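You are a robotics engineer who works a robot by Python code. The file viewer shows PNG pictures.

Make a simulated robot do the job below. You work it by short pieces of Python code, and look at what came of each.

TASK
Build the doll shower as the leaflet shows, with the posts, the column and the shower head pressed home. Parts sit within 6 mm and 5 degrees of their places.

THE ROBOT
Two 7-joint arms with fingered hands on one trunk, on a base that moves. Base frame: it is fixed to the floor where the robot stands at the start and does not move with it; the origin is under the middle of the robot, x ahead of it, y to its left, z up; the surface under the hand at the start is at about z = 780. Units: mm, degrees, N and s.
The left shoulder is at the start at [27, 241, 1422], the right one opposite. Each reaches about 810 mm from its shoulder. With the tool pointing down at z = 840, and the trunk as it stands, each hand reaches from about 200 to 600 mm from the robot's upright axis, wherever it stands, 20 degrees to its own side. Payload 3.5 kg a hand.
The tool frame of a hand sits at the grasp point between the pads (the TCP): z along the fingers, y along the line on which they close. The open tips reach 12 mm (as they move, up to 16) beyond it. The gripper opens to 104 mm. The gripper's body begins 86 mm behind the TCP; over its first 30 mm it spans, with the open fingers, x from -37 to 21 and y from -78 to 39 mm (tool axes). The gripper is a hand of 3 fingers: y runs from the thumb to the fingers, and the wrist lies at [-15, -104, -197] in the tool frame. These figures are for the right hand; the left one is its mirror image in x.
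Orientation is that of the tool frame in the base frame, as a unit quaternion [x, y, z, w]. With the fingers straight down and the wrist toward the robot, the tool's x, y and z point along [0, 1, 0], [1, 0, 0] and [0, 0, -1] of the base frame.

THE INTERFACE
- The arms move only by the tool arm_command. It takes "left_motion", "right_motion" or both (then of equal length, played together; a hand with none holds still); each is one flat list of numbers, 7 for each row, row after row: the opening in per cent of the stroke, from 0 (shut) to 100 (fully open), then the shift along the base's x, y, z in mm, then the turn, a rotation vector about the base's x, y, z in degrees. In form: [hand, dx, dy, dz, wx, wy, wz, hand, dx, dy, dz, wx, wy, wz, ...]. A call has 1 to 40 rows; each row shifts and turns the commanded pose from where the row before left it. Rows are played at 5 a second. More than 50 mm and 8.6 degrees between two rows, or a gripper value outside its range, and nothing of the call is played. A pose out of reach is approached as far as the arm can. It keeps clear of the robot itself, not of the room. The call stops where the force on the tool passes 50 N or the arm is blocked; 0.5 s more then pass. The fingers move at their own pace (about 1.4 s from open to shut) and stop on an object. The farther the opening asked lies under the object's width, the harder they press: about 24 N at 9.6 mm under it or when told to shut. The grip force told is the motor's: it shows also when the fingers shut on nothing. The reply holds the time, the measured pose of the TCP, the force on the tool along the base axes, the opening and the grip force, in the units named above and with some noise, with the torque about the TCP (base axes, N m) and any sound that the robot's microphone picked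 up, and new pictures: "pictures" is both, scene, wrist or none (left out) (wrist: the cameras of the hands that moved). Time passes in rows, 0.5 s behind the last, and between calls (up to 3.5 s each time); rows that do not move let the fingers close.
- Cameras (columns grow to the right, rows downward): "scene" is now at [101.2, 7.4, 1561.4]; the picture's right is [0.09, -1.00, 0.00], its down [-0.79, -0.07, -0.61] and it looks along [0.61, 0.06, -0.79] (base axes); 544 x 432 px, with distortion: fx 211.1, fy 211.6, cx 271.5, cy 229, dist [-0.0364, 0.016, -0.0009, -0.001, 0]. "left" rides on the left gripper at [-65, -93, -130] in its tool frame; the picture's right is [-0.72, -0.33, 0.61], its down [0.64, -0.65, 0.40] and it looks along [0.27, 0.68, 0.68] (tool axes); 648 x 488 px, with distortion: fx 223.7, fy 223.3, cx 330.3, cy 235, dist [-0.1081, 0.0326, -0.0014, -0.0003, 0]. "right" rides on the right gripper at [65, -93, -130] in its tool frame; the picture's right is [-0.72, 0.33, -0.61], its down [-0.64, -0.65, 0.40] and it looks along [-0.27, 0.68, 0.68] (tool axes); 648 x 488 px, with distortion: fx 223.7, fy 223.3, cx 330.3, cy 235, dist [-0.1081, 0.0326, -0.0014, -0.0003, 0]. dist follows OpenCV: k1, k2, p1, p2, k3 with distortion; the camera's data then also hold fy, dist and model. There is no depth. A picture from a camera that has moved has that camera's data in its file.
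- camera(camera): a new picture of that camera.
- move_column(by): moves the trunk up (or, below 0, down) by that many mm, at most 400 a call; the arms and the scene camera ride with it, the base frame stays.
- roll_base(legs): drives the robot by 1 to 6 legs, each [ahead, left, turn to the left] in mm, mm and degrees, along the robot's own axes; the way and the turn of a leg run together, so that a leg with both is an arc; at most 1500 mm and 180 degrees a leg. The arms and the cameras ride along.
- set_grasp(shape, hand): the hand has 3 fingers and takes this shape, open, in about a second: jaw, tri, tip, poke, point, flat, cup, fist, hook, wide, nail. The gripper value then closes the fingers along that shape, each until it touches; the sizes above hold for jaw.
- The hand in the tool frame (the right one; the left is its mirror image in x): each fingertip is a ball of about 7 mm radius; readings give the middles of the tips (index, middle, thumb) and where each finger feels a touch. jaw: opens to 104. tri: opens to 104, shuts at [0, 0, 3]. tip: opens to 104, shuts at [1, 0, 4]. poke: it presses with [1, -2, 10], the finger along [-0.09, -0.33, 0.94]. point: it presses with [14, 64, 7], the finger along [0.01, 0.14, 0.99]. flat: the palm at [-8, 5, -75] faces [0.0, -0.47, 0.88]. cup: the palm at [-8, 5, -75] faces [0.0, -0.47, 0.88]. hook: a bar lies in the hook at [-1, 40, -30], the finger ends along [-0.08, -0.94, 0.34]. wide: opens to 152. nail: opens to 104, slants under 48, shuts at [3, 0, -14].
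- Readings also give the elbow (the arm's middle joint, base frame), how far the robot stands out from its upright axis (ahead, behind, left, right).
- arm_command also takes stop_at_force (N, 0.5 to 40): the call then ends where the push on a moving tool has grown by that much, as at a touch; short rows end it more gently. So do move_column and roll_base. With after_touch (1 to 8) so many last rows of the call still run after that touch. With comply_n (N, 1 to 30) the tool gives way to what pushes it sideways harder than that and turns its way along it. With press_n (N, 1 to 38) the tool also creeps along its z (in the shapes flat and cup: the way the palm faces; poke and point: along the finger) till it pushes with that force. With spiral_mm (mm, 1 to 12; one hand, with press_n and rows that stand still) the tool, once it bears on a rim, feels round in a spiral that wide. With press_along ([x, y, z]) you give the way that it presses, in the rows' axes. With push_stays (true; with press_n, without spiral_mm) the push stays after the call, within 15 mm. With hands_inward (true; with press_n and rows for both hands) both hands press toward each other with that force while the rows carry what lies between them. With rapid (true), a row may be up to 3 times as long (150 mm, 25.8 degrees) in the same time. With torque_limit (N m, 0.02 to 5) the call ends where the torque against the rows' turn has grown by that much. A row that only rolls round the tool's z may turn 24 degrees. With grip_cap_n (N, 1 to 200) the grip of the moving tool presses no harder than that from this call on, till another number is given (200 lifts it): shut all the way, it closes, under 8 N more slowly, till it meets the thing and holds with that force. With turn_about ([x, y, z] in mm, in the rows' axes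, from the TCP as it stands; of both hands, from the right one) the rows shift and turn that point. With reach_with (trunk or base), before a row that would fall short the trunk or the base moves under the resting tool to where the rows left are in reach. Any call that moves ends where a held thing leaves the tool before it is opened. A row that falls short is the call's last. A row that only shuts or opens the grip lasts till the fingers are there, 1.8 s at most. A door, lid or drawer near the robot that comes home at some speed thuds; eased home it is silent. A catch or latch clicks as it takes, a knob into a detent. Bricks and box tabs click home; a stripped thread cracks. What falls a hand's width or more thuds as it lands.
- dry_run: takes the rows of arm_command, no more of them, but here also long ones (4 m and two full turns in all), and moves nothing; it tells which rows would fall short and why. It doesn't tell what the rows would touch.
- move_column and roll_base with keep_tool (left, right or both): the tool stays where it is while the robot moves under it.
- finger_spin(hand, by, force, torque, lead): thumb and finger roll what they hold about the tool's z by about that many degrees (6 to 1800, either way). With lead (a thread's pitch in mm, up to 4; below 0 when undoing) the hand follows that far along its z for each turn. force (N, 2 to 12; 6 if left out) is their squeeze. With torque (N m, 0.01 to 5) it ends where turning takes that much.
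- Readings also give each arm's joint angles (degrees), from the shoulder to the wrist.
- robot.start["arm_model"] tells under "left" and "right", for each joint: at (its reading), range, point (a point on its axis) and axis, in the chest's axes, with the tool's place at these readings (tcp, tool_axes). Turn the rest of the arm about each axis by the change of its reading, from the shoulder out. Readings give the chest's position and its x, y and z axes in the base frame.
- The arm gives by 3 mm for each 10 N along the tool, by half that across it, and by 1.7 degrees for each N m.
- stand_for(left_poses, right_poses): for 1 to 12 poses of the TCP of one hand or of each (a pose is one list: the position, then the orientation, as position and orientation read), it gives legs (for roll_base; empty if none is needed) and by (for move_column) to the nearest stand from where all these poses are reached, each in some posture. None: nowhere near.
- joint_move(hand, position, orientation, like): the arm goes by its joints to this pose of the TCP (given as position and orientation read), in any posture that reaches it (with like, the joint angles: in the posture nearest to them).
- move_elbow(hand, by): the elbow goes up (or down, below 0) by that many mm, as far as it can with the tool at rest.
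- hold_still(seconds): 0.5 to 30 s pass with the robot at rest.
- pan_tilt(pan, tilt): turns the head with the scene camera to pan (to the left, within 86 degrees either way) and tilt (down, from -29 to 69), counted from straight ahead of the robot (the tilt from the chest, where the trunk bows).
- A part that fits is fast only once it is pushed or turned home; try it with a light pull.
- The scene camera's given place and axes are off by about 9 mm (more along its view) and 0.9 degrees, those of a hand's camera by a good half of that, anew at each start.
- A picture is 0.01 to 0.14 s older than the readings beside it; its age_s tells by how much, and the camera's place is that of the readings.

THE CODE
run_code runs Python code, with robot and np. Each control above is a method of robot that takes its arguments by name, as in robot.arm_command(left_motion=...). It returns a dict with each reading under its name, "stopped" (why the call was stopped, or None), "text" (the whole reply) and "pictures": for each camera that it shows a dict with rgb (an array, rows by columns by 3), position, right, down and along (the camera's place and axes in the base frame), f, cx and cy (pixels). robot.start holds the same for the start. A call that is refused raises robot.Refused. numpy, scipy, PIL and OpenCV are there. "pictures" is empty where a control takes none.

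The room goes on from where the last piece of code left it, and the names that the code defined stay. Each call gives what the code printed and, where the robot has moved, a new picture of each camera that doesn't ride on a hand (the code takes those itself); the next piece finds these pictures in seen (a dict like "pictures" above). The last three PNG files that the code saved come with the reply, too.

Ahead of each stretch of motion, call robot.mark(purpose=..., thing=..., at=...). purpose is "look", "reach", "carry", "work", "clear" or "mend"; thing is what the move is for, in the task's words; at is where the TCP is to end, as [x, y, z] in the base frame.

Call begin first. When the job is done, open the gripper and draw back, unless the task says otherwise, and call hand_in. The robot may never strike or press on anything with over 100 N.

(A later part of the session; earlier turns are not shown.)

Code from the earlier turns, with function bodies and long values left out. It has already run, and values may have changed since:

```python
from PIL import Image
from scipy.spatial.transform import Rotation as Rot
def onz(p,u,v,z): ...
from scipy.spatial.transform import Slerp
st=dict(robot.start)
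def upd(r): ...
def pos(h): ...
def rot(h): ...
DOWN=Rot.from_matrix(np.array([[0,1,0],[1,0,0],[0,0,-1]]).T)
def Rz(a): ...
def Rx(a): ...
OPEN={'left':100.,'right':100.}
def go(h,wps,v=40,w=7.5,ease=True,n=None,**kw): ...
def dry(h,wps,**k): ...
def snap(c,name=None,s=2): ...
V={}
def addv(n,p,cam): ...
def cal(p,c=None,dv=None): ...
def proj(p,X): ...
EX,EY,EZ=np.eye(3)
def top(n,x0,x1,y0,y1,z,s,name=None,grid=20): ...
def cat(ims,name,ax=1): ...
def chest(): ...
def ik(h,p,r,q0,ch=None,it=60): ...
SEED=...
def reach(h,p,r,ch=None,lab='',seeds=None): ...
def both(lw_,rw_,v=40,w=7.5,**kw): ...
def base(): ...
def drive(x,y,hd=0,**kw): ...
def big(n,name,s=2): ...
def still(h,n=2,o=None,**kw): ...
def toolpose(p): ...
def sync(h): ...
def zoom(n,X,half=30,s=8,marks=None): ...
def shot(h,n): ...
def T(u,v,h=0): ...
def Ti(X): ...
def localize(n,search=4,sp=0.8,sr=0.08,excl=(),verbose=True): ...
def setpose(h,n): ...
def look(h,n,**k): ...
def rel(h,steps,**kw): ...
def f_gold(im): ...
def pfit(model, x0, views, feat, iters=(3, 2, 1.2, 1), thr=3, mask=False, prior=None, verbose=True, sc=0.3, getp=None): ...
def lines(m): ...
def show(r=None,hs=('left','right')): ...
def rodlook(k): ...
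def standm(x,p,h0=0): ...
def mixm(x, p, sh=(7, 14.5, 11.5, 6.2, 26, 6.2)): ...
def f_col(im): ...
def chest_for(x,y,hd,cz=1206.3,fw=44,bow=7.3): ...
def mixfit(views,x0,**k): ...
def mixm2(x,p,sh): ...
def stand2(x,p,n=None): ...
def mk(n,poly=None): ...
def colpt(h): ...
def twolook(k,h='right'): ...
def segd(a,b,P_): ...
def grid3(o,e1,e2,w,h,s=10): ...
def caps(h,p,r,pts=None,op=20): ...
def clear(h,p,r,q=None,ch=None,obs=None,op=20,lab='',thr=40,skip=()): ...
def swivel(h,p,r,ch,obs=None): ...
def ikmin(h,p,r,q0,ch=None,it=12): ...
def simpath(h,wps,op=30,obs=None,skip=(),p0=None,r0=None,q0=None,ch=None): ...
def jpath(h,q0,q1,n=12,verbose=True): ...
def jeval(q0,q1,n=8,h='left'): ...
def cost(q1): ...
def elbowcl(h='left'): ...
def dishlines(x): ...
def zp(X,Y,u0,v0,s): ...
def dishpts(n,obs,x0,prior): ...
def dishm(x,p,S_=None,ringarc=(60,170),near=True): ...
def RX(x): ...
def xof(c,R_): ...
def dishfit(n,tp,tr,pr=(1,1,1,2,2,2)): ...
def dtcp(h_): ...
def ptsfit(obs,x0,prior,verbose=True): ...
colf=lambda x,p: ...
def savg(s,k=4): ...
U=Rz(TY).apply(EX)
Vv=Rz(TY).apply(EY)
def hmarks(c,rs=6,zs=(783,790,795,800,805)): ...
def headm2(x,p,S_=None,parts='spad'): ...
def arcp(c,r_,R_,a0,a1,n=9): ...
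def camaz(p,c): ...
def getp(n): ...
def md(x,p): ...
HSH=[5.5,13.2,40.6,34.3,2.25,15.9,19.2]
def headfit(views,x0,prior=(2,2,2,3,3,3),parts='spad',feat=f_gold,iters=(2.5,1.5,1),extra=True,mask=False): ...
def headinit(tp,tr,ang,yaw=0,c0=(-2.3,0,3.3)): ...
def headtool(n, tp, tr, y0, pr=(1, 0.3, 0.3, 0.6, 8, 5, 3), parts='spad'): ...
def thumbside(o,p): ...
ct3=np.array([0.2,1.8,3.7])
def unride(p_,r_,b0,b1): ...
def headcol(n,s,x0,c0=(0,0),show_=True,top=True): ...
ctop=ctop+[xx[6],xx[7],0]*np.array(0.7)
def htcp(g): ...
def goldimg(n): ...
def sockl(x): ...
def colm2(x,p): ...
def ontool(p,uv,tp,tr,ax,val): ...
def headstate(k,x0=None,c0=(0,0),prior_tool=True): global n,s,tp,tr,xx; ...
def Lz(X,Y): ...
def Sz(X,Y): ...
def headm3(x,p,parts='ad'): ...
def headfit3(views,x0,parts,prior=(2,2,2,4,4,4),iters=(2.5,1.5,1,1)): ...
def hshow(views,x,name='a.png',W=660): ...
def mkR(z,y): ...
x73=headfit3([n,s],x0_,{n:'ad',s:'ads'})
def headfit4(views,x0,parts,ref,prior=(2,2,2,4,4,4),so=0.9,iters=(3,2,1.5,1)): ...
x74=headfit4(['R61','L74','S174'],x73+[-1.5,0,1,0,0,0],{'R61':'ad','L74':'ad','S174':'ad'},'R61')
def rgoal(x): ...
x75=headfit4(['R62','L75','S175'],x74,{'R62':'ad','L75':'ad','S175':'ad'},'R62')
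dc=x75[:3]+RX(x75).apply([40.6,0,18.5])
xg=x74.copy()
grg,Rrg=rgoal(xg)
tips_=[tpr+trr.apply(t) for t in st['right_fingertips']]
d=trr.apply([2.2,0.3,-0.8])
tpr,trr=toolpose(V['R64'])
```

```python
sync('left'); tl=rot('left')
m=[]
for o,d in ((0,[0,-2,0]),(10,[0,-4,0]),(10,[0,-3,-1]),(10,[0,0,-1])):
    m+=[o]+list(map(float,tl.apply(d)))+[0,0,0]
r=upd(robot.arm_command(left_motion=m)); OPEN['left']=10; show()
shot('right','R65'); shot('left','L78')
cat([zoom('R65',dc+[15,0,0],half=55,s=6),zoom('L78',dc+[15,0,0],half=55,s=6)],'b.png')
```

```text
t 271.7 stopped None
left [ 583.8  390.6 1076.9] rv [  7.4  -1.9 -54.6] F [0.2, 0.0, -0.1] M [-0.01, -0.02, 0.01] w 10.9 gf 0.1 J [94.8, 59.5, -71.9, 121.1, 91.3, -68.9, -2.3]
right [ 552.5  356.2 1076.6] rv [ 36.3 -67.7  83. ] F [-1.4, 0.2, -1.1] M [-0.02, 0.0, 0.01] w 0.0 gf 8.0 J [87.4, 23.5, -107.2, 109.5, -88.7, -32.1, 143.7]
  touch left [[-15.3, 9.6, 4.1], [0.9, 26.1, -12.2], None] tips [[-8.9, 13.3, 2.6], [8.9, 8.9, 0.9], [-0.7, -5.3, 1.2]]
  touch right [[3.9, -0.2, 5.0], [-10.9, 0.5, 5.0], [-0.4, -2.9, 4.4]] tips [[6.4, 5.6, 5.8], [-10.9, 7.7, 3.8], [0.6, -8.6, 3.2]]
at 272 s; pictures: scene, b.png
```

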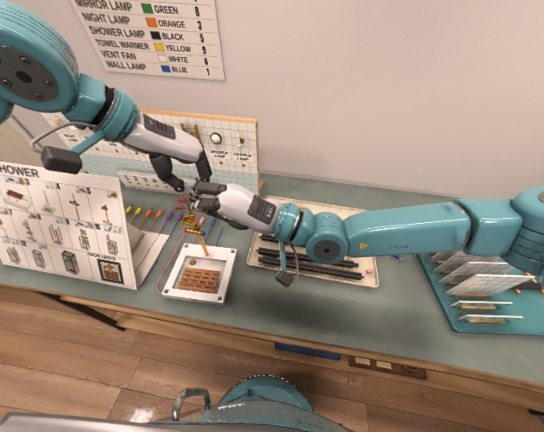

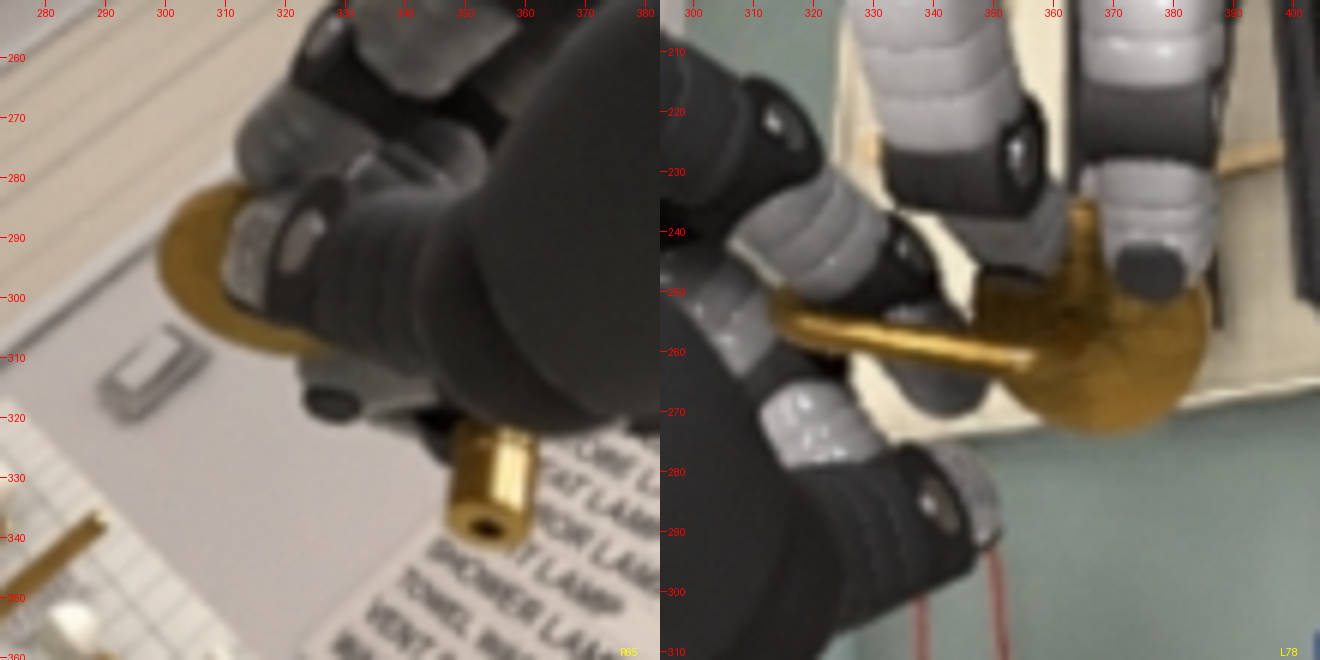

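```python
m=[]
for o,d in ((13.5,[0.3,0.2,-4]),(17,[0.3,0.2,-4.5]),(20.5,[0,0.2,-4.5]),(24,[0,0.2,-4.5]),(27.5,[0,0,-5]),(31,[0,0,-6]),(31,[0,0,-8]),(31,[0,0,-10])):
    m+=[o]+list(map(float,tl.apply(d)))+[0,0,0]
r=upd(robot.arm_command(left_motion=m,stop_at_force=3)); OPEN['left']=31; show()
shot('right','R66'); shot('left','L79')
cat([zoom('R66',dc+[15,0,0],half=55,s=6),zoom('L79',dc+[15,0,0],half=55,s=6)],'b.png')
```

```text
t 274.1 stopped None
left [ 580.7  385.6 1123.8] rv [  7.3  -1.9 -54.6] F [-0.3, 0.3, 0.6] M [0.02, 0.04, 0.0] w 33.0 gf 0.1 J [99.9, 57.2, -68.4, 118.9, 96.3, -74.6, -1.0]
right [ 552.3  356.8 1076.2] rv [ 36.4 -67.7  83. ] F [0.0, 0.4, 0.4] M [0.02, -0.02, -0.01] w 0.0 gf 5.9 J [87.4, 23.4, -107.2, 109.4, -88.6, -32.1, 143.6]
  touch right [[2.8, 1.4, 5.2], [-10.6, 0.5, 4.0], [0.6, -3.5, 4.2]] tips [[5.3, 5.2, 4.2], [-11.2, 5.8, 4.5], [0.6, -8.6, 3.2]]
at 274 s; pictures: scene, b.png
```

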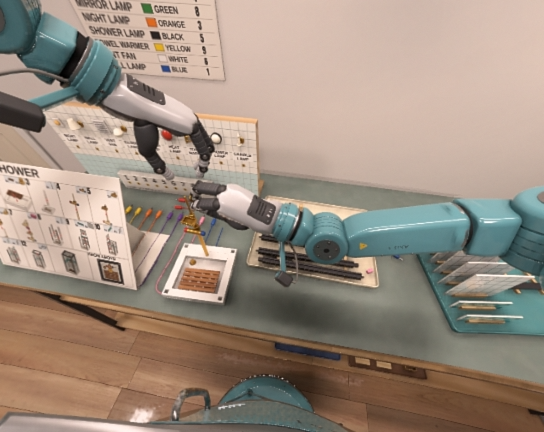

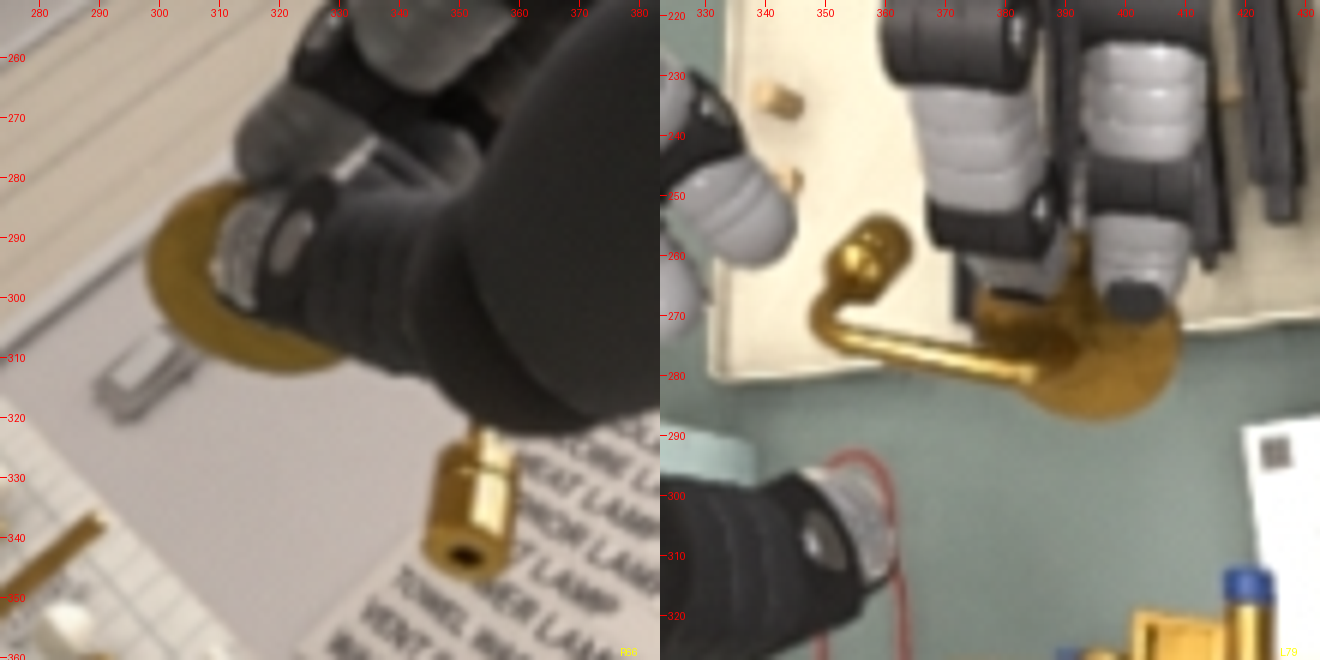

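```python
localize('L79'); tpr,trr=toolpose(V['R66'])
pR,pL=cal('R66'),cal('L79')
def Rz_(X,Y): return (280+(X-40)/6,260+(Y-57)/6)
def Lz(X,Y): return (330+(X-705)/6,220+(Y-15)/6)
ob=[('R66',(0,0,0),Rz_(465,555),1),('R66',(0,0,13),Rz_(480,458),.5),('R66',(40.6,0,17.2),Rz_(262,278),.5),('L79',(0,0,1),Lz(880,243),.7),('L79',(0,0,14),Lz(855,275),.7),('L79',(2.5,0,32),Lz(825,328),.7),('L79',(38,0,32.5),Lz(1032,378),.7),('L79',(40.6,0,18.5),Lz(1078,335),.5)]
x79=ptsfit(ob,np.array([598,352,1068,170,-42,-12.]),[8,8,8,15,15,15])
def headm4(x,p,parts):
    out=headm3(x,p,''.join(c for c in parts if c in 'spad'))
    R_=RX(x); c=np.array(x[:3]); dl=R_.inv().apply(np.array(p['position'])-c); az=np.degrees(np.arctan2(dl[1],dl[0]))
    if 'b' in parts: out+=[arcp(c,HSH[0],R_,az+100,az+260,10) if dl[2]<0 else arcp(c,HSH[0],R_,az-80,az+80,10)]
    return out
def headfit5(views,x0,parts,ref,prior=(2,2,2,4,4,4),so=0.9,iters=(3,2,1.5,1),mask=False):
    ps={k:cal(k) for k in views}; oth=[k for k in views if k!=ref]
    def gp(k): p=dict(ps[k]); p['nm']=k; return p
    def md(x,p):
        y=np.array(x[:6]); k=p['nm']
        if k!=ref: i=oth.index(k); y[:3]+=x[6+3*i:9+3*i]
        return headm4(y,p,parts[k])
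    x=pfit(md,np.r_[x0,np.zeros(3*len(oth))],views,f_gold,iters=iters,thr=5,prior=list(prior)+[so]*(3*len(oth)),getp=gp,mask=mask)
    return x[:6]
x79=headfit5(['L79','R66'],x79,{'L79':'spadb','R66':'sdb'},'L79',iters=(2,1.5,1))
hshow(['R66','L79'],x79,'a.png')
print('head up axis',RX(x79).apply(EZ),'in right tool',trr.inv().apply(RX(x79).apply(EZ)),'disc centre in tool',trr.inv().apply(x79[:3]+RX(x79).apply([40.6,0,18.5])-tpr))
```

```text
loc L79 148 med 0.16 [ 0.3  -0.5  -0.82  0.02 -0.05 -0.07] sd [0.37 0.26 0.2 ]
[ 600.63  351.62 1063.51  161.86  -37.95   -6.68] sd [0.25 0.31 0.2  0.61 0.95 0.72] 
 res [ 0.27 -0.44  0.03  1.03 -0.25  0.01  0.54  0.29 -0.14  0.17 -0.57 -0.09  0.32 -0.19  0.13  0.08]
fit [ 602.85  351.48 1062.82  163.76  -38.13   -8.93    0.04    1.81    1.23] sd [0.3  0.18 0.45 0.24 0.28 0.31 0.41 0.42 0.48] n 106 med 0.2
head up axis [-0.1  0.6  0.8] in right tool [-0.   1.   0.2] disc centre in tool [-5.7 -6.5 16.8]
at 274 s; pictures: a.png
```

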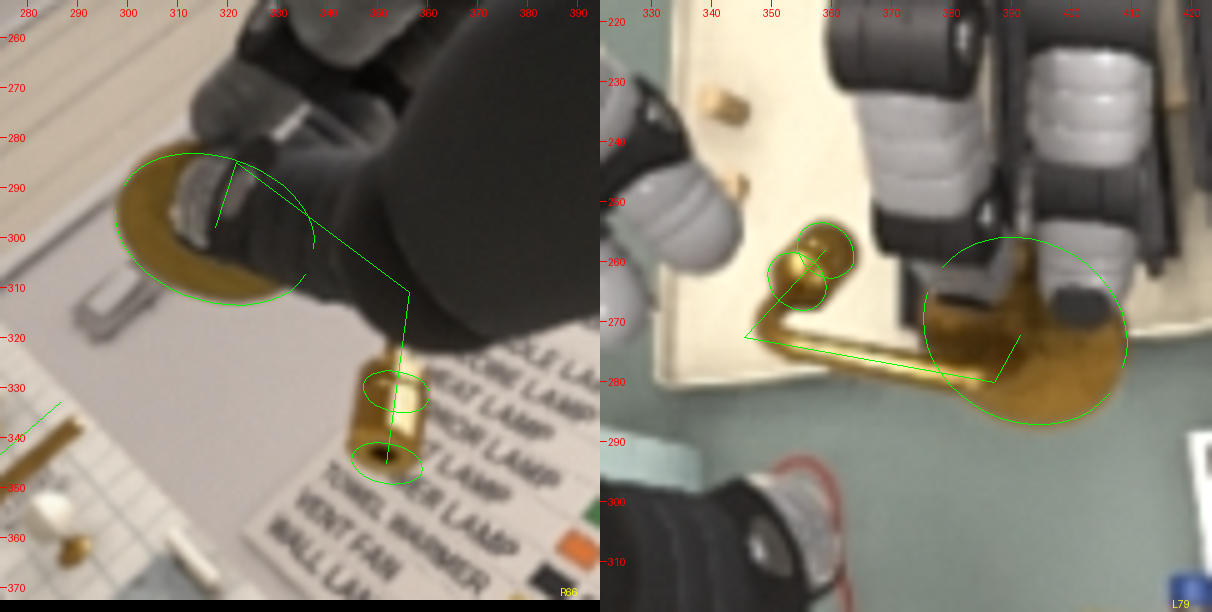

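```python
def lgoal(x,off=20):
    R_=RX(x)*Rz(90+off)*DOWN; return x[:3]+RX(x).apply([0,0,7.3])-R_.apply(ct3),R_
gl,Rl_=lgoal(x79); print(gl,np.degrees((Rl_*DOWN.inv()).as_rotvec()),Rl_.apply([-1,0,0]),RX(x79).apply(EX))
prl=gl-Rl_.apply(EZ)*52
x=dry('left',[(prl,Rl_),(gl,Rl_)])
ql=reach('left',gl,Rl_,None,'',seeds=[st['left_joint angles']]); swivel('left',gl,Rl_,chest()); clear('left',gl,Rl_,ql,op=24,thr=70)
# finger-to-finger room
RF=np.array([tpr+trr.apply(a) for a in [(-11,6,4),(-11,14,-13),(-11,28,-33),(-13,30,-55),(-14,30,-78),(0,-9,3),(0,-18,-18),(0,-30,-50)]])
LF=np.array([gl+Rl_.apply(a) for a in [(-9,19,4),(-9,24,-14),(-9,31,-22),(-9,38,-29),(-10,35,-52),(-12,30,-78)]])
print(np.round(np.linalg.norm(RF[:,None]-LF[None],axis=2).min(0)))
```

```text
[ 601.   359.6 1070.2] [-23.8 -35.8 -82.6] [-1.  -0.1 -0.1] [-0.9  0.2 -0.3]
every row is in reach
left fingertips at the last pose, as now bent (base frame): [[594.0, 338.0, 1083.0], [611.0, 339.0, 1085.0], [602.0, 376.0, 1055.0]]
            l err 0 margin 40 q [ 48.  44. -25.  98. 122. -75. -63.] elbow [ 335.  620. 1050.] wrist [ 586.  564. 1160.]
   swivel clearance [62, 60, 66, 70, 70] D 424
   clear  ['leaflet-fore 67', 'column-thumb 42'] lowest upper 992
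[38. 35. 36. 39. 47. 64.]
at 274 s; pictures: scene
```

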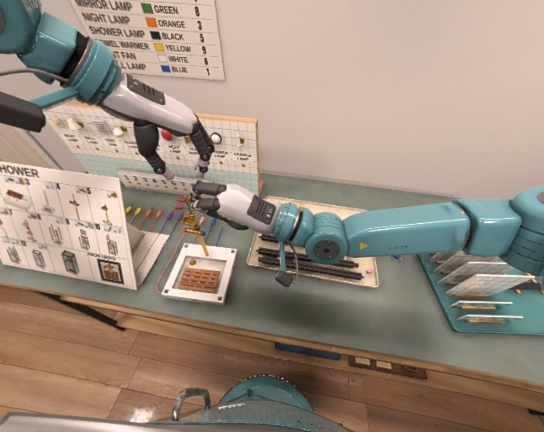

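```python
gl,Rl_=lgoal(x79,12)
setpose('left','L79')
robot.mark(purpose='mend',thing='shower head (take the socket again)',at=[float(a) for a in gl])
go('left',[(gl-Rl_.apply(EZ)*54,Slerp([0,1],Rot.concatenate([rot('left'),Rl_]))(0.85),28),(gl-Rl_.apply(EZ)*36,Rl_,24)],v=10,w=6.5,grip_cap_n=8)
tp,tr=look('left','L80'); shot('right','R67'); show(hs=['right'])
x80=headfit5(['L80','R67'],x79,{'L80':'spadb','R67':'sdb'},'L80',iters=(3,2,1.5,1))
hshow(['R67','L80'],x80,'a.png')
print('socket mid in left tool',tr.inv().apply(x80[:3]+RX(x80).apply([0,0,7.3])-tp),tr.inv().apply(RX(x80).apply(EZ)))
```

```text
t 276.8 stopped None
left [ 597.4  382.2 1100.4] rv [-21.7 -37.9 -90.1] F [0.5, 0.5, 0.4] M [-0.02, -0.01, 0.0] w 22.8 gf 0.0 J [69.9, 56.7, -52.9, 93.0, 144.4, -71.3, -80.6]
loc L80 9 med 0.82 [ 0.19 -0.11 -0.24 -0.   -0.01 -0.06] sd [0.56 0.49 0.42]
t 276.8 stopped None
right [ 551.5  357.8 1074.7] rv [ 36.4 -67.6  83. ] F [0.2, -0.9, -0.4] M [-0.01, -0.02, 0.01] w 0.0 gf 6.1 J [87.5, 23.4, -107.1, 109.6, -88.4, -32.0, 143.4]
  touch right [[3.5, 1.1, 5.6], [-11.4, 1.0, 3.4], [-0.1, -3.0, 4.8]] tips [[6.0, 4.6, 5.5], [-11.2, 5.8, 4.5], [0.6, -8.6, 3.2]]
fit [ 602.2   349.27 1063.19  161.22  -39.76   -6.86    0.4     2.62    1.3 ] sd [0.21 0.45 0.23 0.33 0.28 0.32 0.33 0.52 0.22] n 108 med 0.2
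socket mid in left tool [-1.8  4.1 39.2] [ 0. -0. -1.]
at 277 s; pictures: scene, a.png
```

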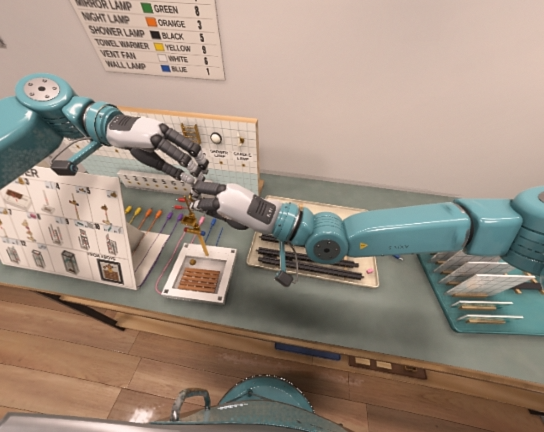

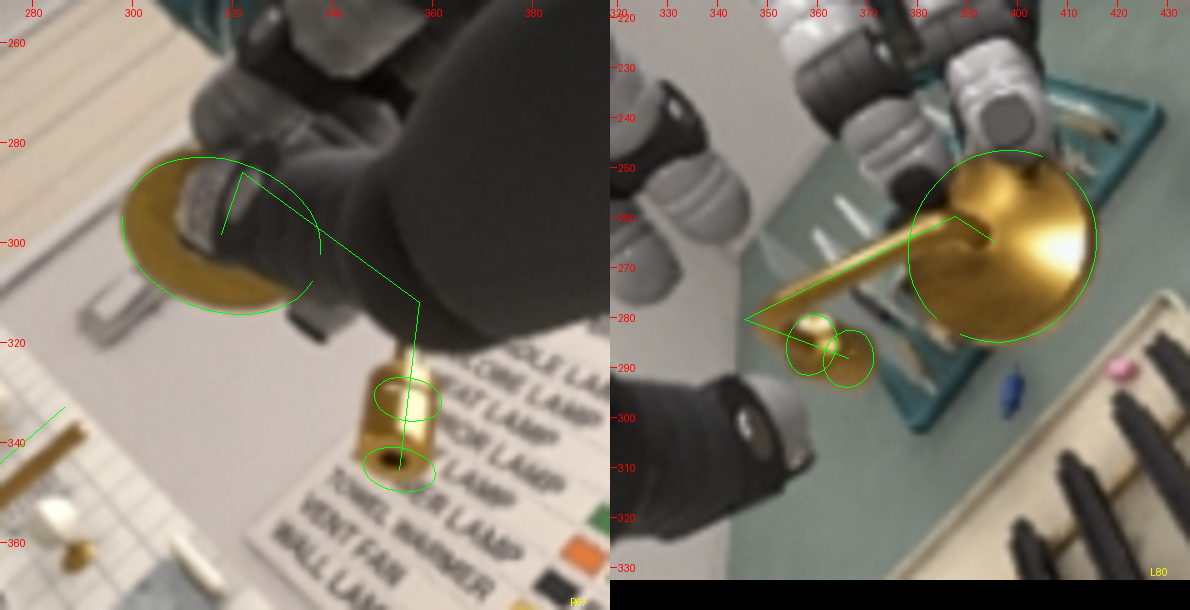

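```python
sk=np.array([-2.1,3.7,38.6]); d=tr.apply(sk-ct3)
OPEN['left']=20
rel('left',[d*.15+tr.apply([-1,1,0]),d*.2,d*.25-tr.apply([-1,1,0])*.5,d*.2-tr.apply([-1,1,0])*.5,d*.12,d*.08],stop_at_force=2.5)
shot('left','L81'); tp,tr=toolpose(V['L81']); shot('right','R68')
x81=headfit5(['L81','R68'],x80+[0,1,0.5,0,0,0],{'L81':'spadb','R68':'d'},'L81',iters=(3,2,1.5,1))
hshow(['R68','L81'],x81,'a.png')
print('socket mid in left tool',tr.inv().apply(x81[:3]+RX(x81).apply([0,0,7.3])-tp),tr.inv().apply(RX(x81).apply(EZ)),st['left_fingertips'])
tips_=[tp+tr.apply(t) for t in st['left_fingertips']]
cat([zoom('R68',x81[:3],half=28,s=11,marks=tips_),zoom('L81',x81[:3],half=28,s=11,marks=tips_)],'b.png')
```

```text
t 278.7 stopped None
left [ 599.3  358.4 1073.1] rv [-21.8 -37.9 -90.1] F [-0.4, 0.3, 0.9] M [0.02, -0.01, 0.01] w 21.7 gf 0.0 J [66.9, 54.6, -53.8, 94.9, 141.8, -67.3, -81.6]
  !! heard: thud, thud
fit [ 603.89  350.7  1063.51  158.14  -40.73   -5.64    0.      0.      0.  ] sd [1.41 1.95 1.78 2.86 3.5  2.89 0.9  0.9  0.9 ] n 3 med 0.03
socket mid in left tool [3.9 0.8 4.7] [ 0. -0. -1.] [[-9.2, 18.3, 4.0], [9.0, 17.8, 3.8], [0.0, -17.6, 3.1]]
at 279 s; pictures: scene, a.png, b.png
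```

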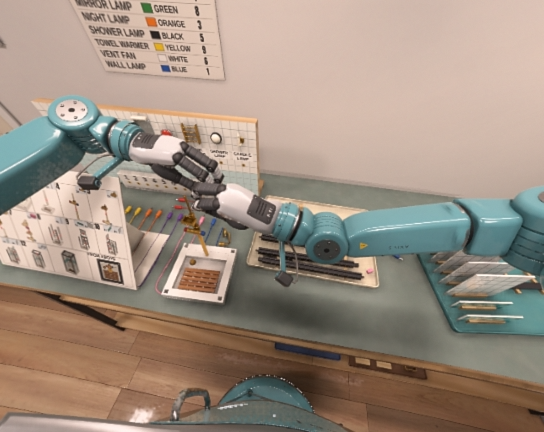

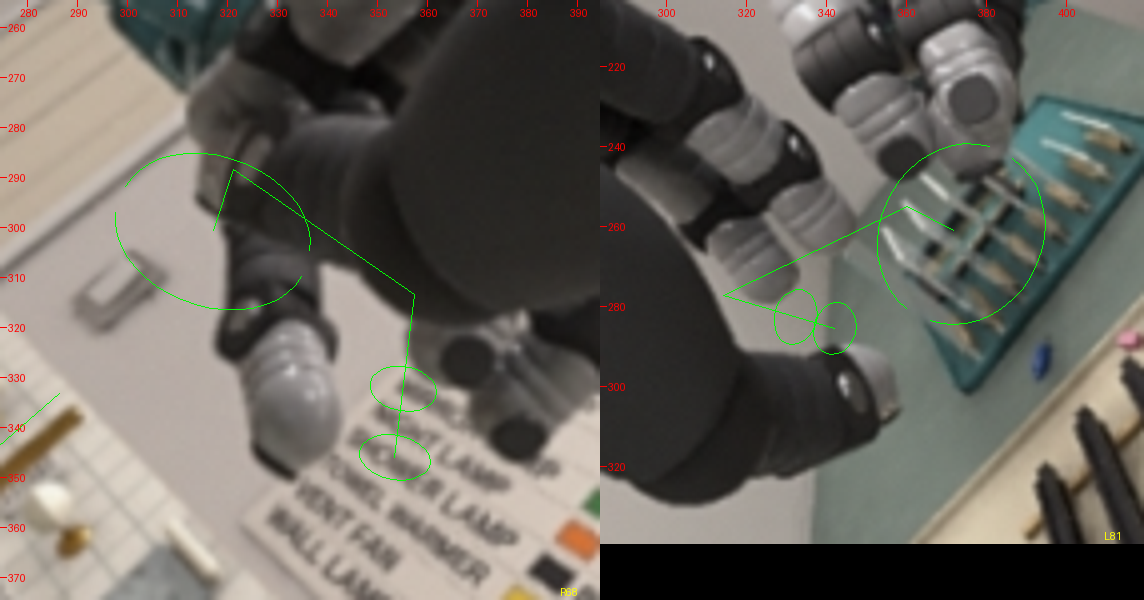

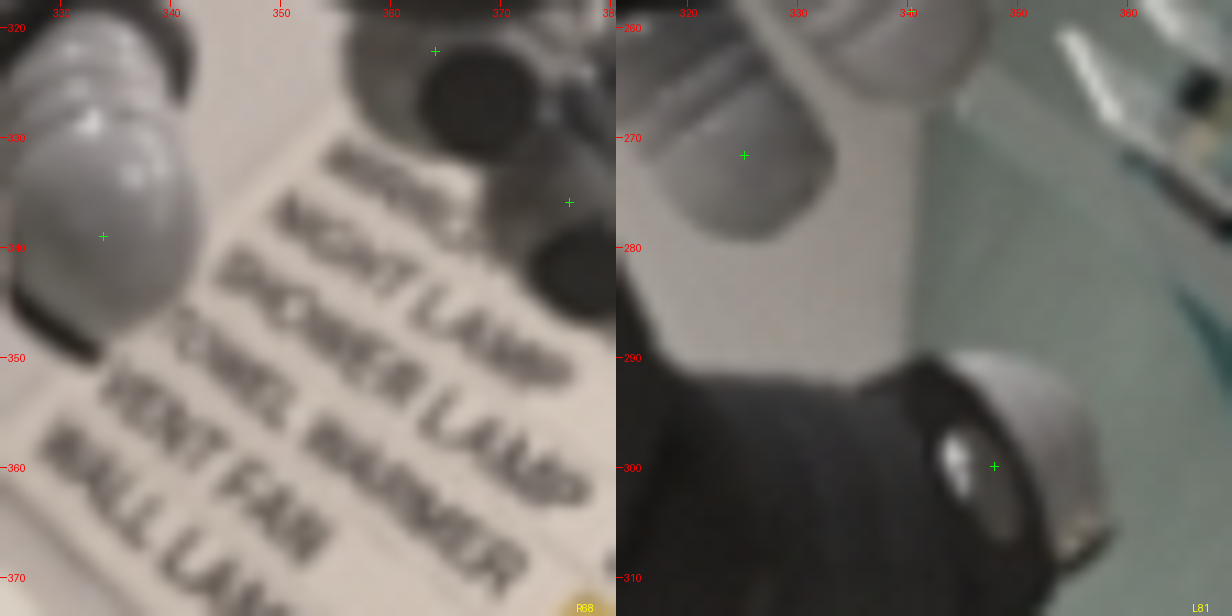

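```python
addv('S182',snap('scene'),'scene'); localize('S182'); savg('S182',5)
Image.fromarray(zoom('S182',[215,250],half=55,s=9)).save('a.png')
Image.fromarray(zoom('S173',[215,250],half=55,s=9)).save('b.png')
big('R68','c.png',1.5)
```

```text
loc S182 229 med 0.12 [ 0.19  0.07  0.21  0.01 -0.03 -0.  ] sd [0.3  0.27 0.22]
at 279 s; pictures: a.png, b.png, c.png
```

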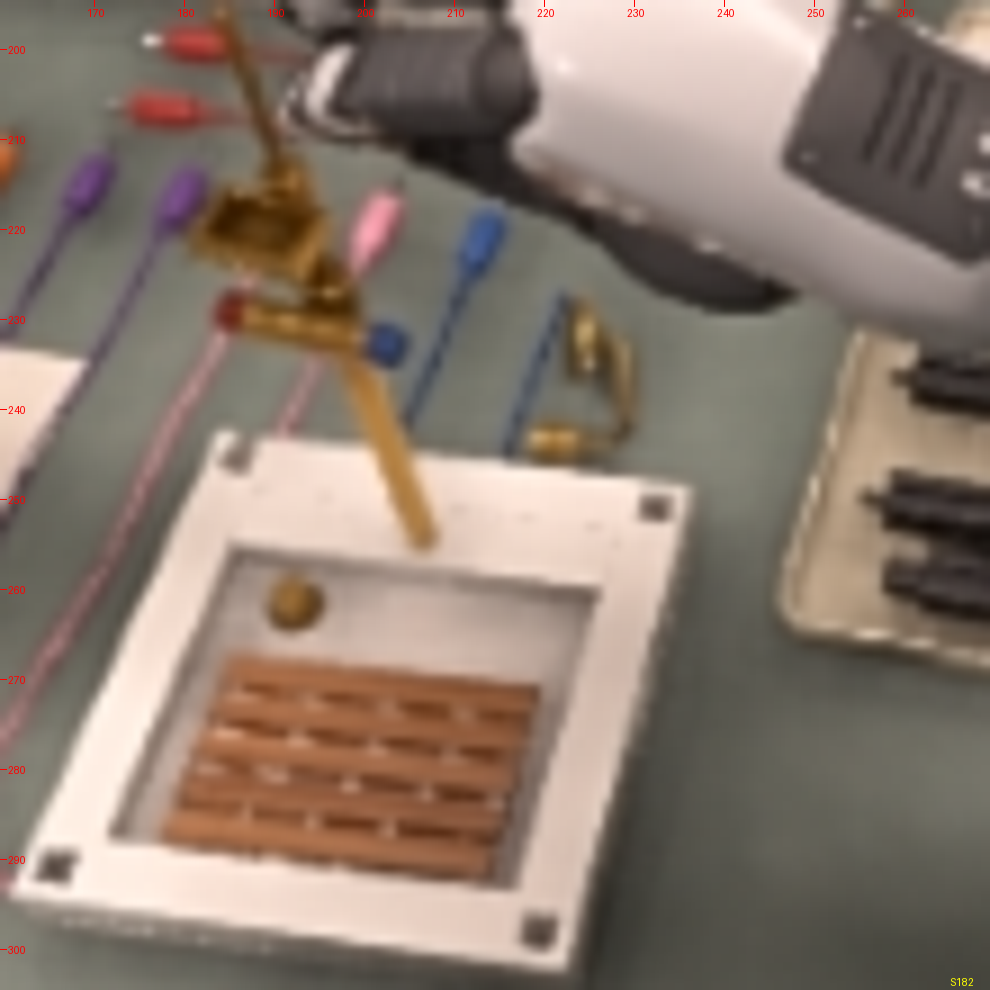

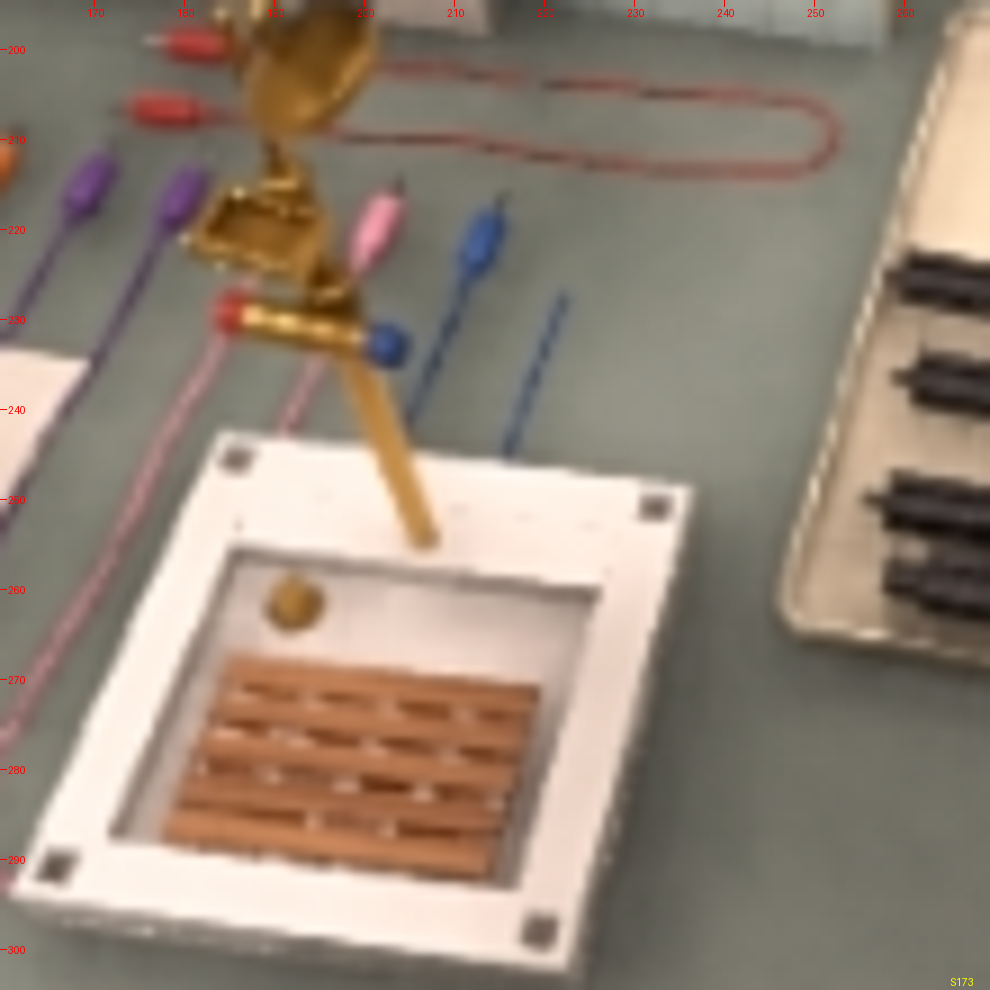

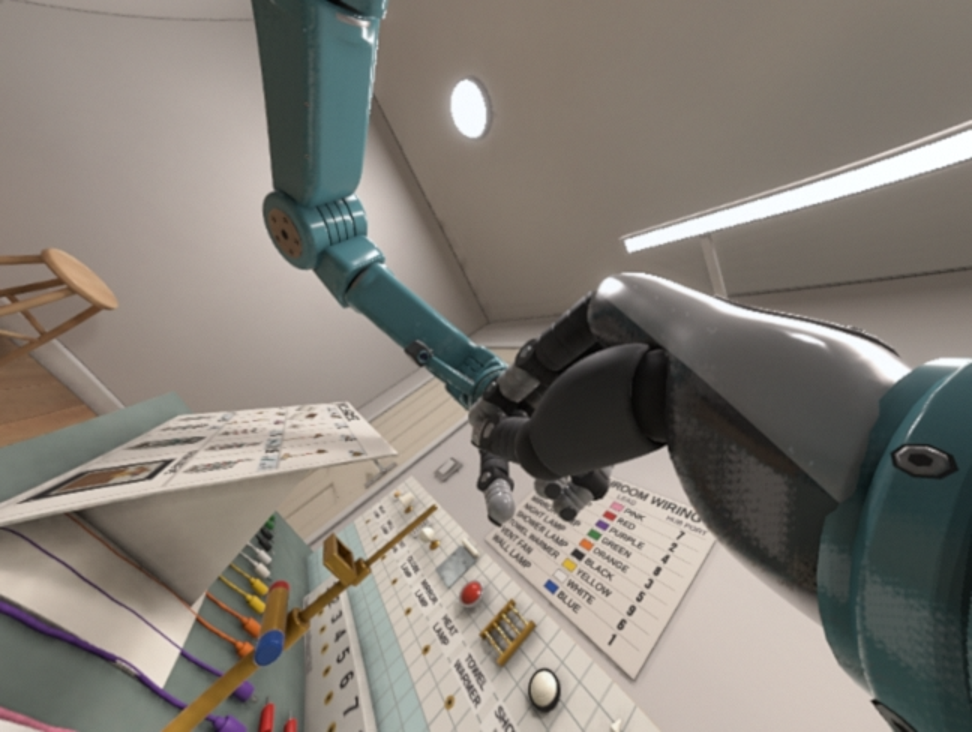

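```python
pS=cal('S182')
def Sz(X,Y): return (170+(X-95)/9,200+(Y-49)/9)
sk=onz(pS,*Sz(553,442),787.3); el=onz(pS,*Sz(622,438),783.5); e2=onz(pS,*Sz(620,345),794); dcc=onz(pS,*Sz(583,338),797)
print(sk,el,e2,dcc,Ti(sk))
print('blue lead',onz(pS,*Sz(565,293),782),onz(pS,*Sz(510,458),782))
top('S182',620,800,300,470,785,5,'a.png')
for b_ in [(168,300,14),(168,280,18),(168,330,14)]:
    c_=chest_for(*b_,cz=1203,fw=50); print(b_)
    for lab,p_,r_ in [('disc',[dcc[0],dcc[1],809],Rz(90)*DOWN),('set',[520,200,812],Rz(-40)*DOWN),('pick2',[540,230,780],Rz(50)*DOWN),('insert',ctop+[0,10,5],mkR(Vv,U)),('soapA',[670,-46,778],Rz(36)*DOWN),('soapB',[790,-25,780],Rz(-30)*Rx(42)*DOWN),('soapP',T(35,0,165),Rz(96)*Rx(42)*DOWN)]:
        q_=reach('right',p_,r_,c_,lab,seeds=SEED+[[85,20,-100,100,-90,-30,145]]); clear('right',p_,r_,q_,c_,op=20,thr=45)
```

```text
[658.7 409.  787.3] [668.4 387.7 783.5] [700.  398.5 794. ] [697.7 411.2 797. ] [103.2 -25.9 -15.3]
blue lead [726.6 431.8 782. ] [651.9 423.3 782. ]
(168, 300, 14)
disc        r err 0 margin 38 q [ 57.  15. -58.  68.  70. -61. -40.] elbow [ 538.   89. 1021.] wrist [ 713.  307. 1006.]
   clear  [] lowest middle 824
set         r err 0 margin 12 q [-13.  -9. -26. 132. -53. -98.  58.] elbow [203. 122. 914.] wrist [ 430.  256. 1009.]
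   clear  [] lowest middle 827
pick2       r err 0 margin 14 q [  8.  47. -41. 130.  21. -59.  22.] elbow [ 368. -114.  983.] wrist [484. 140. 977.]
   clear  [] lowest middle 795
insert      r err 0 margin 20 q [ 10.  10. -27. 124.  34. -34.  71.] elbow [342.  56. 903.] wrist [ 519.  236. 1024.]
   clear  ['column-thumb 10'] lowest upper 845
soapA       r err 0 margin 47 q [ -4.  80. -25.  97.  89. -21. -21.] elbow [ 379. -200. 1135.] wrist [ 594. -120.  975.]
   clear  [] lowest middle 793
soapB       r err 0 margin 61 q [  3.  44.  -0.  83.  50. -27.  50.] elbow [ 357. -118.  983.] wrist [628. -97. 916.]
   clear  ['rack-fore 33'] lowest middle 781
soapP       r err 0 margin 27 q [ 71.  11. -60.  63. 108. -88. -22.] elbow [ 570.  119. 1080.] wrist [ 741.  339. 1104.]
   clear  ['column-index 13'] lowest middle 969
(168, 280, 18)
disc        r err 0 margin 41 q [ 56.  18. -56.  71.  68. -61. -37.] elbow [ 550.   79. 1017.] wrist [ 713.  307. 1006.]
   clear  [] lowest middle 824
set         r err 0 margin 12 q [-14. -10. -26. 132. -55. -99.  61.] elbow [210. 110. 916.] wrist [ 430.  256. 1009.]
   clear  [] lowest middle 827
pick2       r err 0 margin 13 q [  5.  47. -40. 131.  17. -60.  26.] elbow [ 387. -122.  982.] wrist [484. 140. 977.]
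   clear  [] lowest middle 795
insert      r err 0 margin 19 q [  8.   9. -25. 125.  29. -33.  74.] elbow [349.  50. 901.] wrist [ 519.  236. 1024.]
   clear  ['column-thumb 10'] lowest upper 843
soapA       r err 0 margin 42 q [-11.  89. -28. 102.  81.  -9.  -5.] elbow [ 419. -208. 1175.] wrist [ 594. -120.  975.]
   clear  [] lowest middle 793
soapB       r err 0 margin 57 q [ -5.  44.   5.  87.  44. -26.  57.] elbow [ 359. -134.  984.] wrist [628. -97. 916.]
   clear  ['rack-fore 33'] lowest middle 781
soapP       r err 0 margin 29 q [ 69.  14. -57.  66. 107. -86. -19.] elbow [ 581.  111. 1074.] wrist [ 741.  339. 1104.]
   clear  ['column-index 13'] lowest middle 969
(168, 330, 14)
disc        r err 0 margin 43 q [ 55.  20. -56.  73.  71. -62. -41.] elbow [ 534.   92. 1017.] wrist [ 713.  307. 1006.]
   clear  [] lowest middle 824
set         r err 0 margin 9 q [-15.  -6. -22. 135. -49. -97.  56.] elbow [196. 135. 914.] wrist [ 430.  256. 1009.]
   clear  [] lowest middle 827
pick2       r err 0 margin 13 q [  4.  53. -38. 131.  24. -54.  21.] elbow [ 360. -109. 1006.] wrist [484. 140. 977.]
   clear  [] lowest middle 795
insert      r err 0 margin 17 q [  7.  13. -22. 127.  41. -34.  67.] elbow [332.  65. 904.] wrist [ 519.  236. 1024.]
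   clear  ['column-thumb 10'] lowest upper 846
soapA       r err 0 margin 51 q [-13.  80. -15.  93. 103. -22. -37.] elbow [ 372. -172. 1137.] wrist [ 594. -120.  975.]
   clear  [] lowest middle 793
soapB       r err 0 margin 66 q [  3.  49.  -3.  78.  61. -23.  44.] elbow [ 361. -105. 1002.] wrist [628. -97. 916.]
   clear  ['rack-fore 33'] lowest middle 781
soapP       r err 0 margin 27 q [ 70.  16. -59.  69. 110. -88. -21.] elbow [ 570.  119. 1075.] wrist [ 741.  339. 1104.]
   clear  ['column-index 13'] lowest middle 969
at 279 s; pictures: a.png
```

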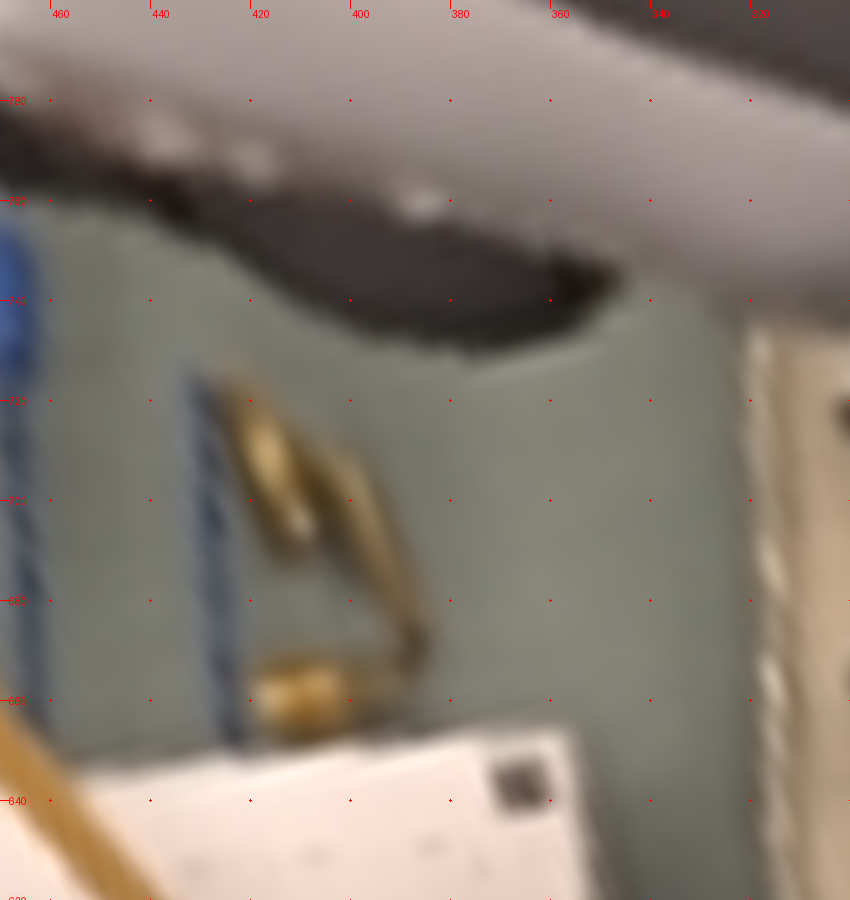

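```python
sync('left'); sync('right'); b0=base(); bt=np.array([168,300,14.])
Rd1=Rz(107)*DOWN
pr_,rr_=unride([705,330,1040],Rd1,b0,bt); pl_,rl_=unride([520,545,1160],Rz(-60)*DOWN,b0,bt); print(pr_,pl_)
lw=[(pos('left')-rot('left').apply(EZ)*50+[0,0,10],rot('left'),24),(pl_,rl_,24)]
rw=[(pos('right')-rot('right').apply(EZ)*70,rot('right'),30),(pr_,rr_,26)]
dry('left',lw); dry('right',rw)
robot.mark(purpose='mend',thing='shower head (fetch it from the table)',at=[698,411,811])
both(lw,rw); elbowcl('left'); elbowcl('right')
```

```text
[ 699.2  124.5 1040. ] [ 537.7  357.7 1160. ]
every row is in reach
left fingertips at the last pose, as now bent (base frame): [[538.0, 337.0, 1158.0], [554.0, 344.0, 1158.0], [532.0, 374.0, 1159.0]]
right hand would fall short: row 2 (row 2: joint 7 at its end (1 is at the shoulder); short by 177.0 mm and 50.0 degrees; another posture of the arm reaches the last pose; with reach_with the robot looks for a place from which the rows are in reach)
right fingertips at the last pose, as now bent (base frame): [[694.0, 125.0, 1038.0], [709.0, 129.0, 1038.0], [700.0, 120.0, 1039.0]]
t 281.1 stopped None
left [ 576.8  381.6 1132.8] rv [-15.5 -27.2 -84.5] F [0.0, -0.3, -0.4] M [-0.01, -0.02, 0.02] w 25.0 gf 0.1 J [80.2, 61.9, -56.6, 103.4, 136.5, -67.0, -60.3]
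right [ 580.7  247.3 1085.7] rv [ 26.5 -49.8  90.7] F [0.7, 0.0, -0.1] M [0.03, 0.0, 0.0] w 28.6 gf 0.2 J [129.6, 27.9, -143.2, 119.7, -90.2, -39.9, 172.7]
  !! right hand out of reach, approached as far as the arm can: row 5 (row 5: joint 7 at its end (1 is at the shoulder); short by 6.0 mm and 2.0 degrees)
elbow [320.1, 673.7, 1167.7] {'leaflet': 169, 'column': 212, 'board': 319, 'rack': 732}
elbow [523.0, -167.8, 1331.5] {'leaflet': 513, 'column': 364, 'board': 398, 'rack': 269}
at 281 s; pictures: scene
```

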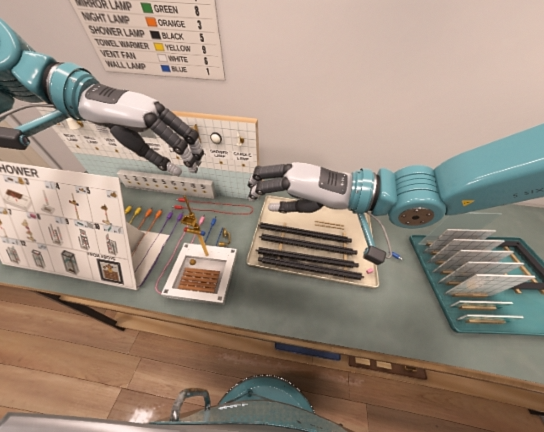

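```python
sync('left'); go('left',[(pl_,rl_,24)])
q0=np.array(st['right_joint angles'])
for seed in ([57,25,-58,90,70,-61,-40],[85,25,-90,95,85,-50,-35],[100,30,-110,95,95,-40,-35]):
    q1,e,pts=ik('right',pr_,rr_,np.array(seed,float),None,it=14); print(np.round(q1),round(e,1),np.round(pts[3]))
    print(jpath('right',q0,q1,verbose=(seed[0]==85)))
```

```text
t 282.6 stopped None
left [ 537.8  356.2 1162.1] rv [  0.3   0.1 -65.8] F [0.2, -0.8, -0.2] M [-0.03, 0.02, -0.02] w 25.0 gf 0.1 J [103.9, 55.2, -65.5, 117.0, 112.4, -77.7, -6.8]
[ 79.  27. -52.  80.  95. -89. -45.] 0.0 [ 548. -157. 1133.]
(np.float64(220.36038849914556), np.float64(1029.2750830008033), np.float64(169.13651387454445))
[ 95.  33. -79.  80. 113. -74. -49.] 0.0 [ 549. -181. 1195.]
0.0 [ 580.  247. 1085.] dev 0 elb [ 524. -168. 1329.] {'leaflet': 312, 'column': 169, 'board': 318, 'rack': 269}
0.08 [ 639.  262. 1122.] dev 69 elb [ 529. -168. 1318.] {'leaflet': 307, 'column': 177, 'board': 259, 'rack': 281}
0.17 [ 701.  258. 1151.] dev 126 elb [ 534. -168. 1306.] {'leaflet': 332, 'column': 218, 'board': 211, 'rack': 291}
0.25 [ 760.  237. 1167.] dev 167 elb [ 538. -168. 1295.] {'leaflet': 376, 'column': 264, 'board': 186, 'rack': 298}
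0.33 [ 808.  204. 1168.] dev 185 elb [ 542. -168. 1284.] {'leaflet': 413, 'column': 266, 'board': 175, 'rack': 301}
0.42 [ 842.  165. 1152.] dev 186 elb [ 544. -169. 1273.] {'leaflet': 422, 'column': 277, 'board': 178, 'rack': 302}
0.5 [ 858.  128. 1124.] dev 179 elb [ 547. -170. 1261.] {'leaflet': 436, 'column': 290, 'board': 191, 'rack': 300}
0.58 [ 855.   98. 1090.] dev 165 elb [ 549. -171. 1250.] {'leaflet': 451, 'column': 304, 'board': 202, 'rack': 264}
0.67 [ 836.   81. 1056.] dev 144 elb [ 550. -172. 1239.] {'leaflet': 467, 'column': 320, 'board': 213, 'rack': 234}
0.75 [ 805.   78. 1030.] dev 116 elb [ 550. -174. 1228.] {'leaflet': 467, 'column': 337, 'board': 219, 'rack': 221}
0.83 [ 769.   86. 1017.] dev 83 elb [ 550. -176. 1217.] {'leaflet': 452, 'column': 316, 'board': 225, 'rack': 225}
0.92 [ 732.  103. 1019.] dev 44 elb [ 550. -178. 1206.] {'leaflet': 437, 'column': 298, 'board': 234, 'rack': 243}
1.0 [ 699.  125. 1040.] dev 0 elb [ 549. -181. 1195.] {'leaflet': 421, 'column': 275, 'board': 253, 'rack': 248}
(np.float64(186.04556654389364), np.float64(1016.7356113206828), np.float64(169.13651387454445))
[104.  34. -93.  80. 124. -67. -53.] 0.0 [ 547. -183. 1230.]
(np.float64(173.49653475518406), np.float64(1009.6588034875645), np.float64(169.01068221428847))
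at 283 s; pictures: scene
```

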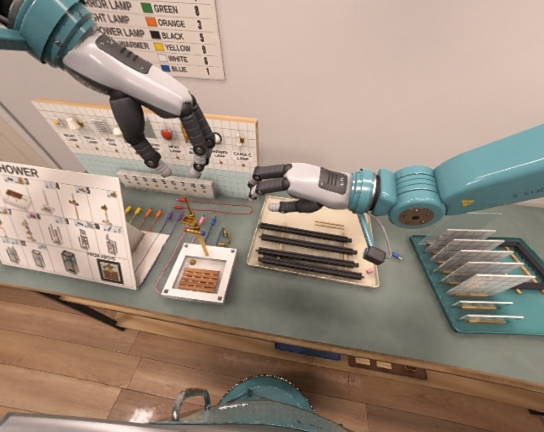

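```python
q1,e,pts=ik('right',pr_,rr_,np.array([90,28,-95,95,95,-50,-35.]),None,it=14); print(q1)
r=upd(robot.joint_move(hand='right',position=[float(a) for a in pr_],orientation=[float(a) for a in rr_.as_quat()],like=[float(a) for a in q1])); show(hs=['right'])
if st['right_joint angles'][6]<60:
    drive(*bt); elbowcl('left'); elbowcl('right')
    x=dry('right',[([700,405,880],Rd1),([698,411,811],Rd1)])
```

```text
[ 97.4  33.6 -83.3  79.7 116.4 -71.6 -49.9]
t 287.4 stopped None
right [ 698.3  123.7 1039.5] rv [ -0.1  -0.1 100.8] F [-0.2, 0.1, 0.3] M [-0.01, -0.03, -0.02] w 28.7 gf 0.0 J [94.1, 33.5, -78.4, 80.3, 112.6, -73.6, -48.4]
base [173.7 298.1  14. ] None
t 289.1 stopped None
left [ 519.9  542.9 1160.5] rv [  0.1  -0.1 -59.9] F [0.0, 0.5, 1.2] M [0.0, 0.0, -0.03] w 25.0 gf 0.0 J [103.5, 55.4, -65.6, 117.0, 112.3, -77.4, -7.2]
right [ 705.5  329.8 1040. ] rv [ -0.3  -0.1 106.7] F [-0.6, 0.2, 0.5] M [-0.05, 0.02, -0.02] w 28.7 gf 0.1 J [94.1, 33.5, -78.4, 80.2, 112.6, -73.6, -48.4]
elbow [304.7, 823.8, 1235.9] {'leaflet': 280, 'column': 353, 'board': 439, 'rack': 860}
elbow [589.0, 7.7, 1197.8] {'leaflet': 373, 'column': 268, 'board': 196, 'rack': 293}
every row is in reach
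right fingertips at the last pose, as now bent (base frame): [[685.0, 430.0, 807.0], [701.0, 435.0, 807.0], [704.0, 389.0, 808.0]]
at 289 s; pictures: scene
```

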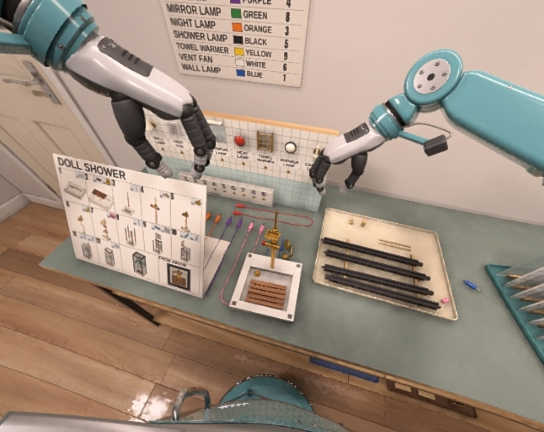

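```python
sync('right')
go('right',[([702,405,872],Rd1,24)],v=30)
tpr,trr=look('right','R70'); addv('S183',snap('scene'),'scene'); localize('S183'); savg('S183')
big('R70','a.png',1.5)
cat([zoom('R70',[680,405,790],half=42,s=8),zoom('S183',[680,405,790],half=24,s=14)],'b.png')
```

```text
t 291.1 stopped None
right [702.7 403.4 872.2] rv [ -0.3  -0.1 106.7] F [-0.1, 0.3, -0.4] M [0.01, 0.02, -0.01] w 24.8 gf 0.1 J [78.5, 18.3, -83.0, 63.5, 104.3, -59.9, -57.9]
loc R70 77 med 0.21 [-0.62  0.46  0.55  0.04  0.    0.06] sd [0.18 0.16 0.09]
loc S183 382 med 0.09 [ 0.    0.25  0.1   0.03 -0.02  0.01] sd [0.2  0.21 0.1 ]
at 291 s; pictures: scene, a.png, b.png
```

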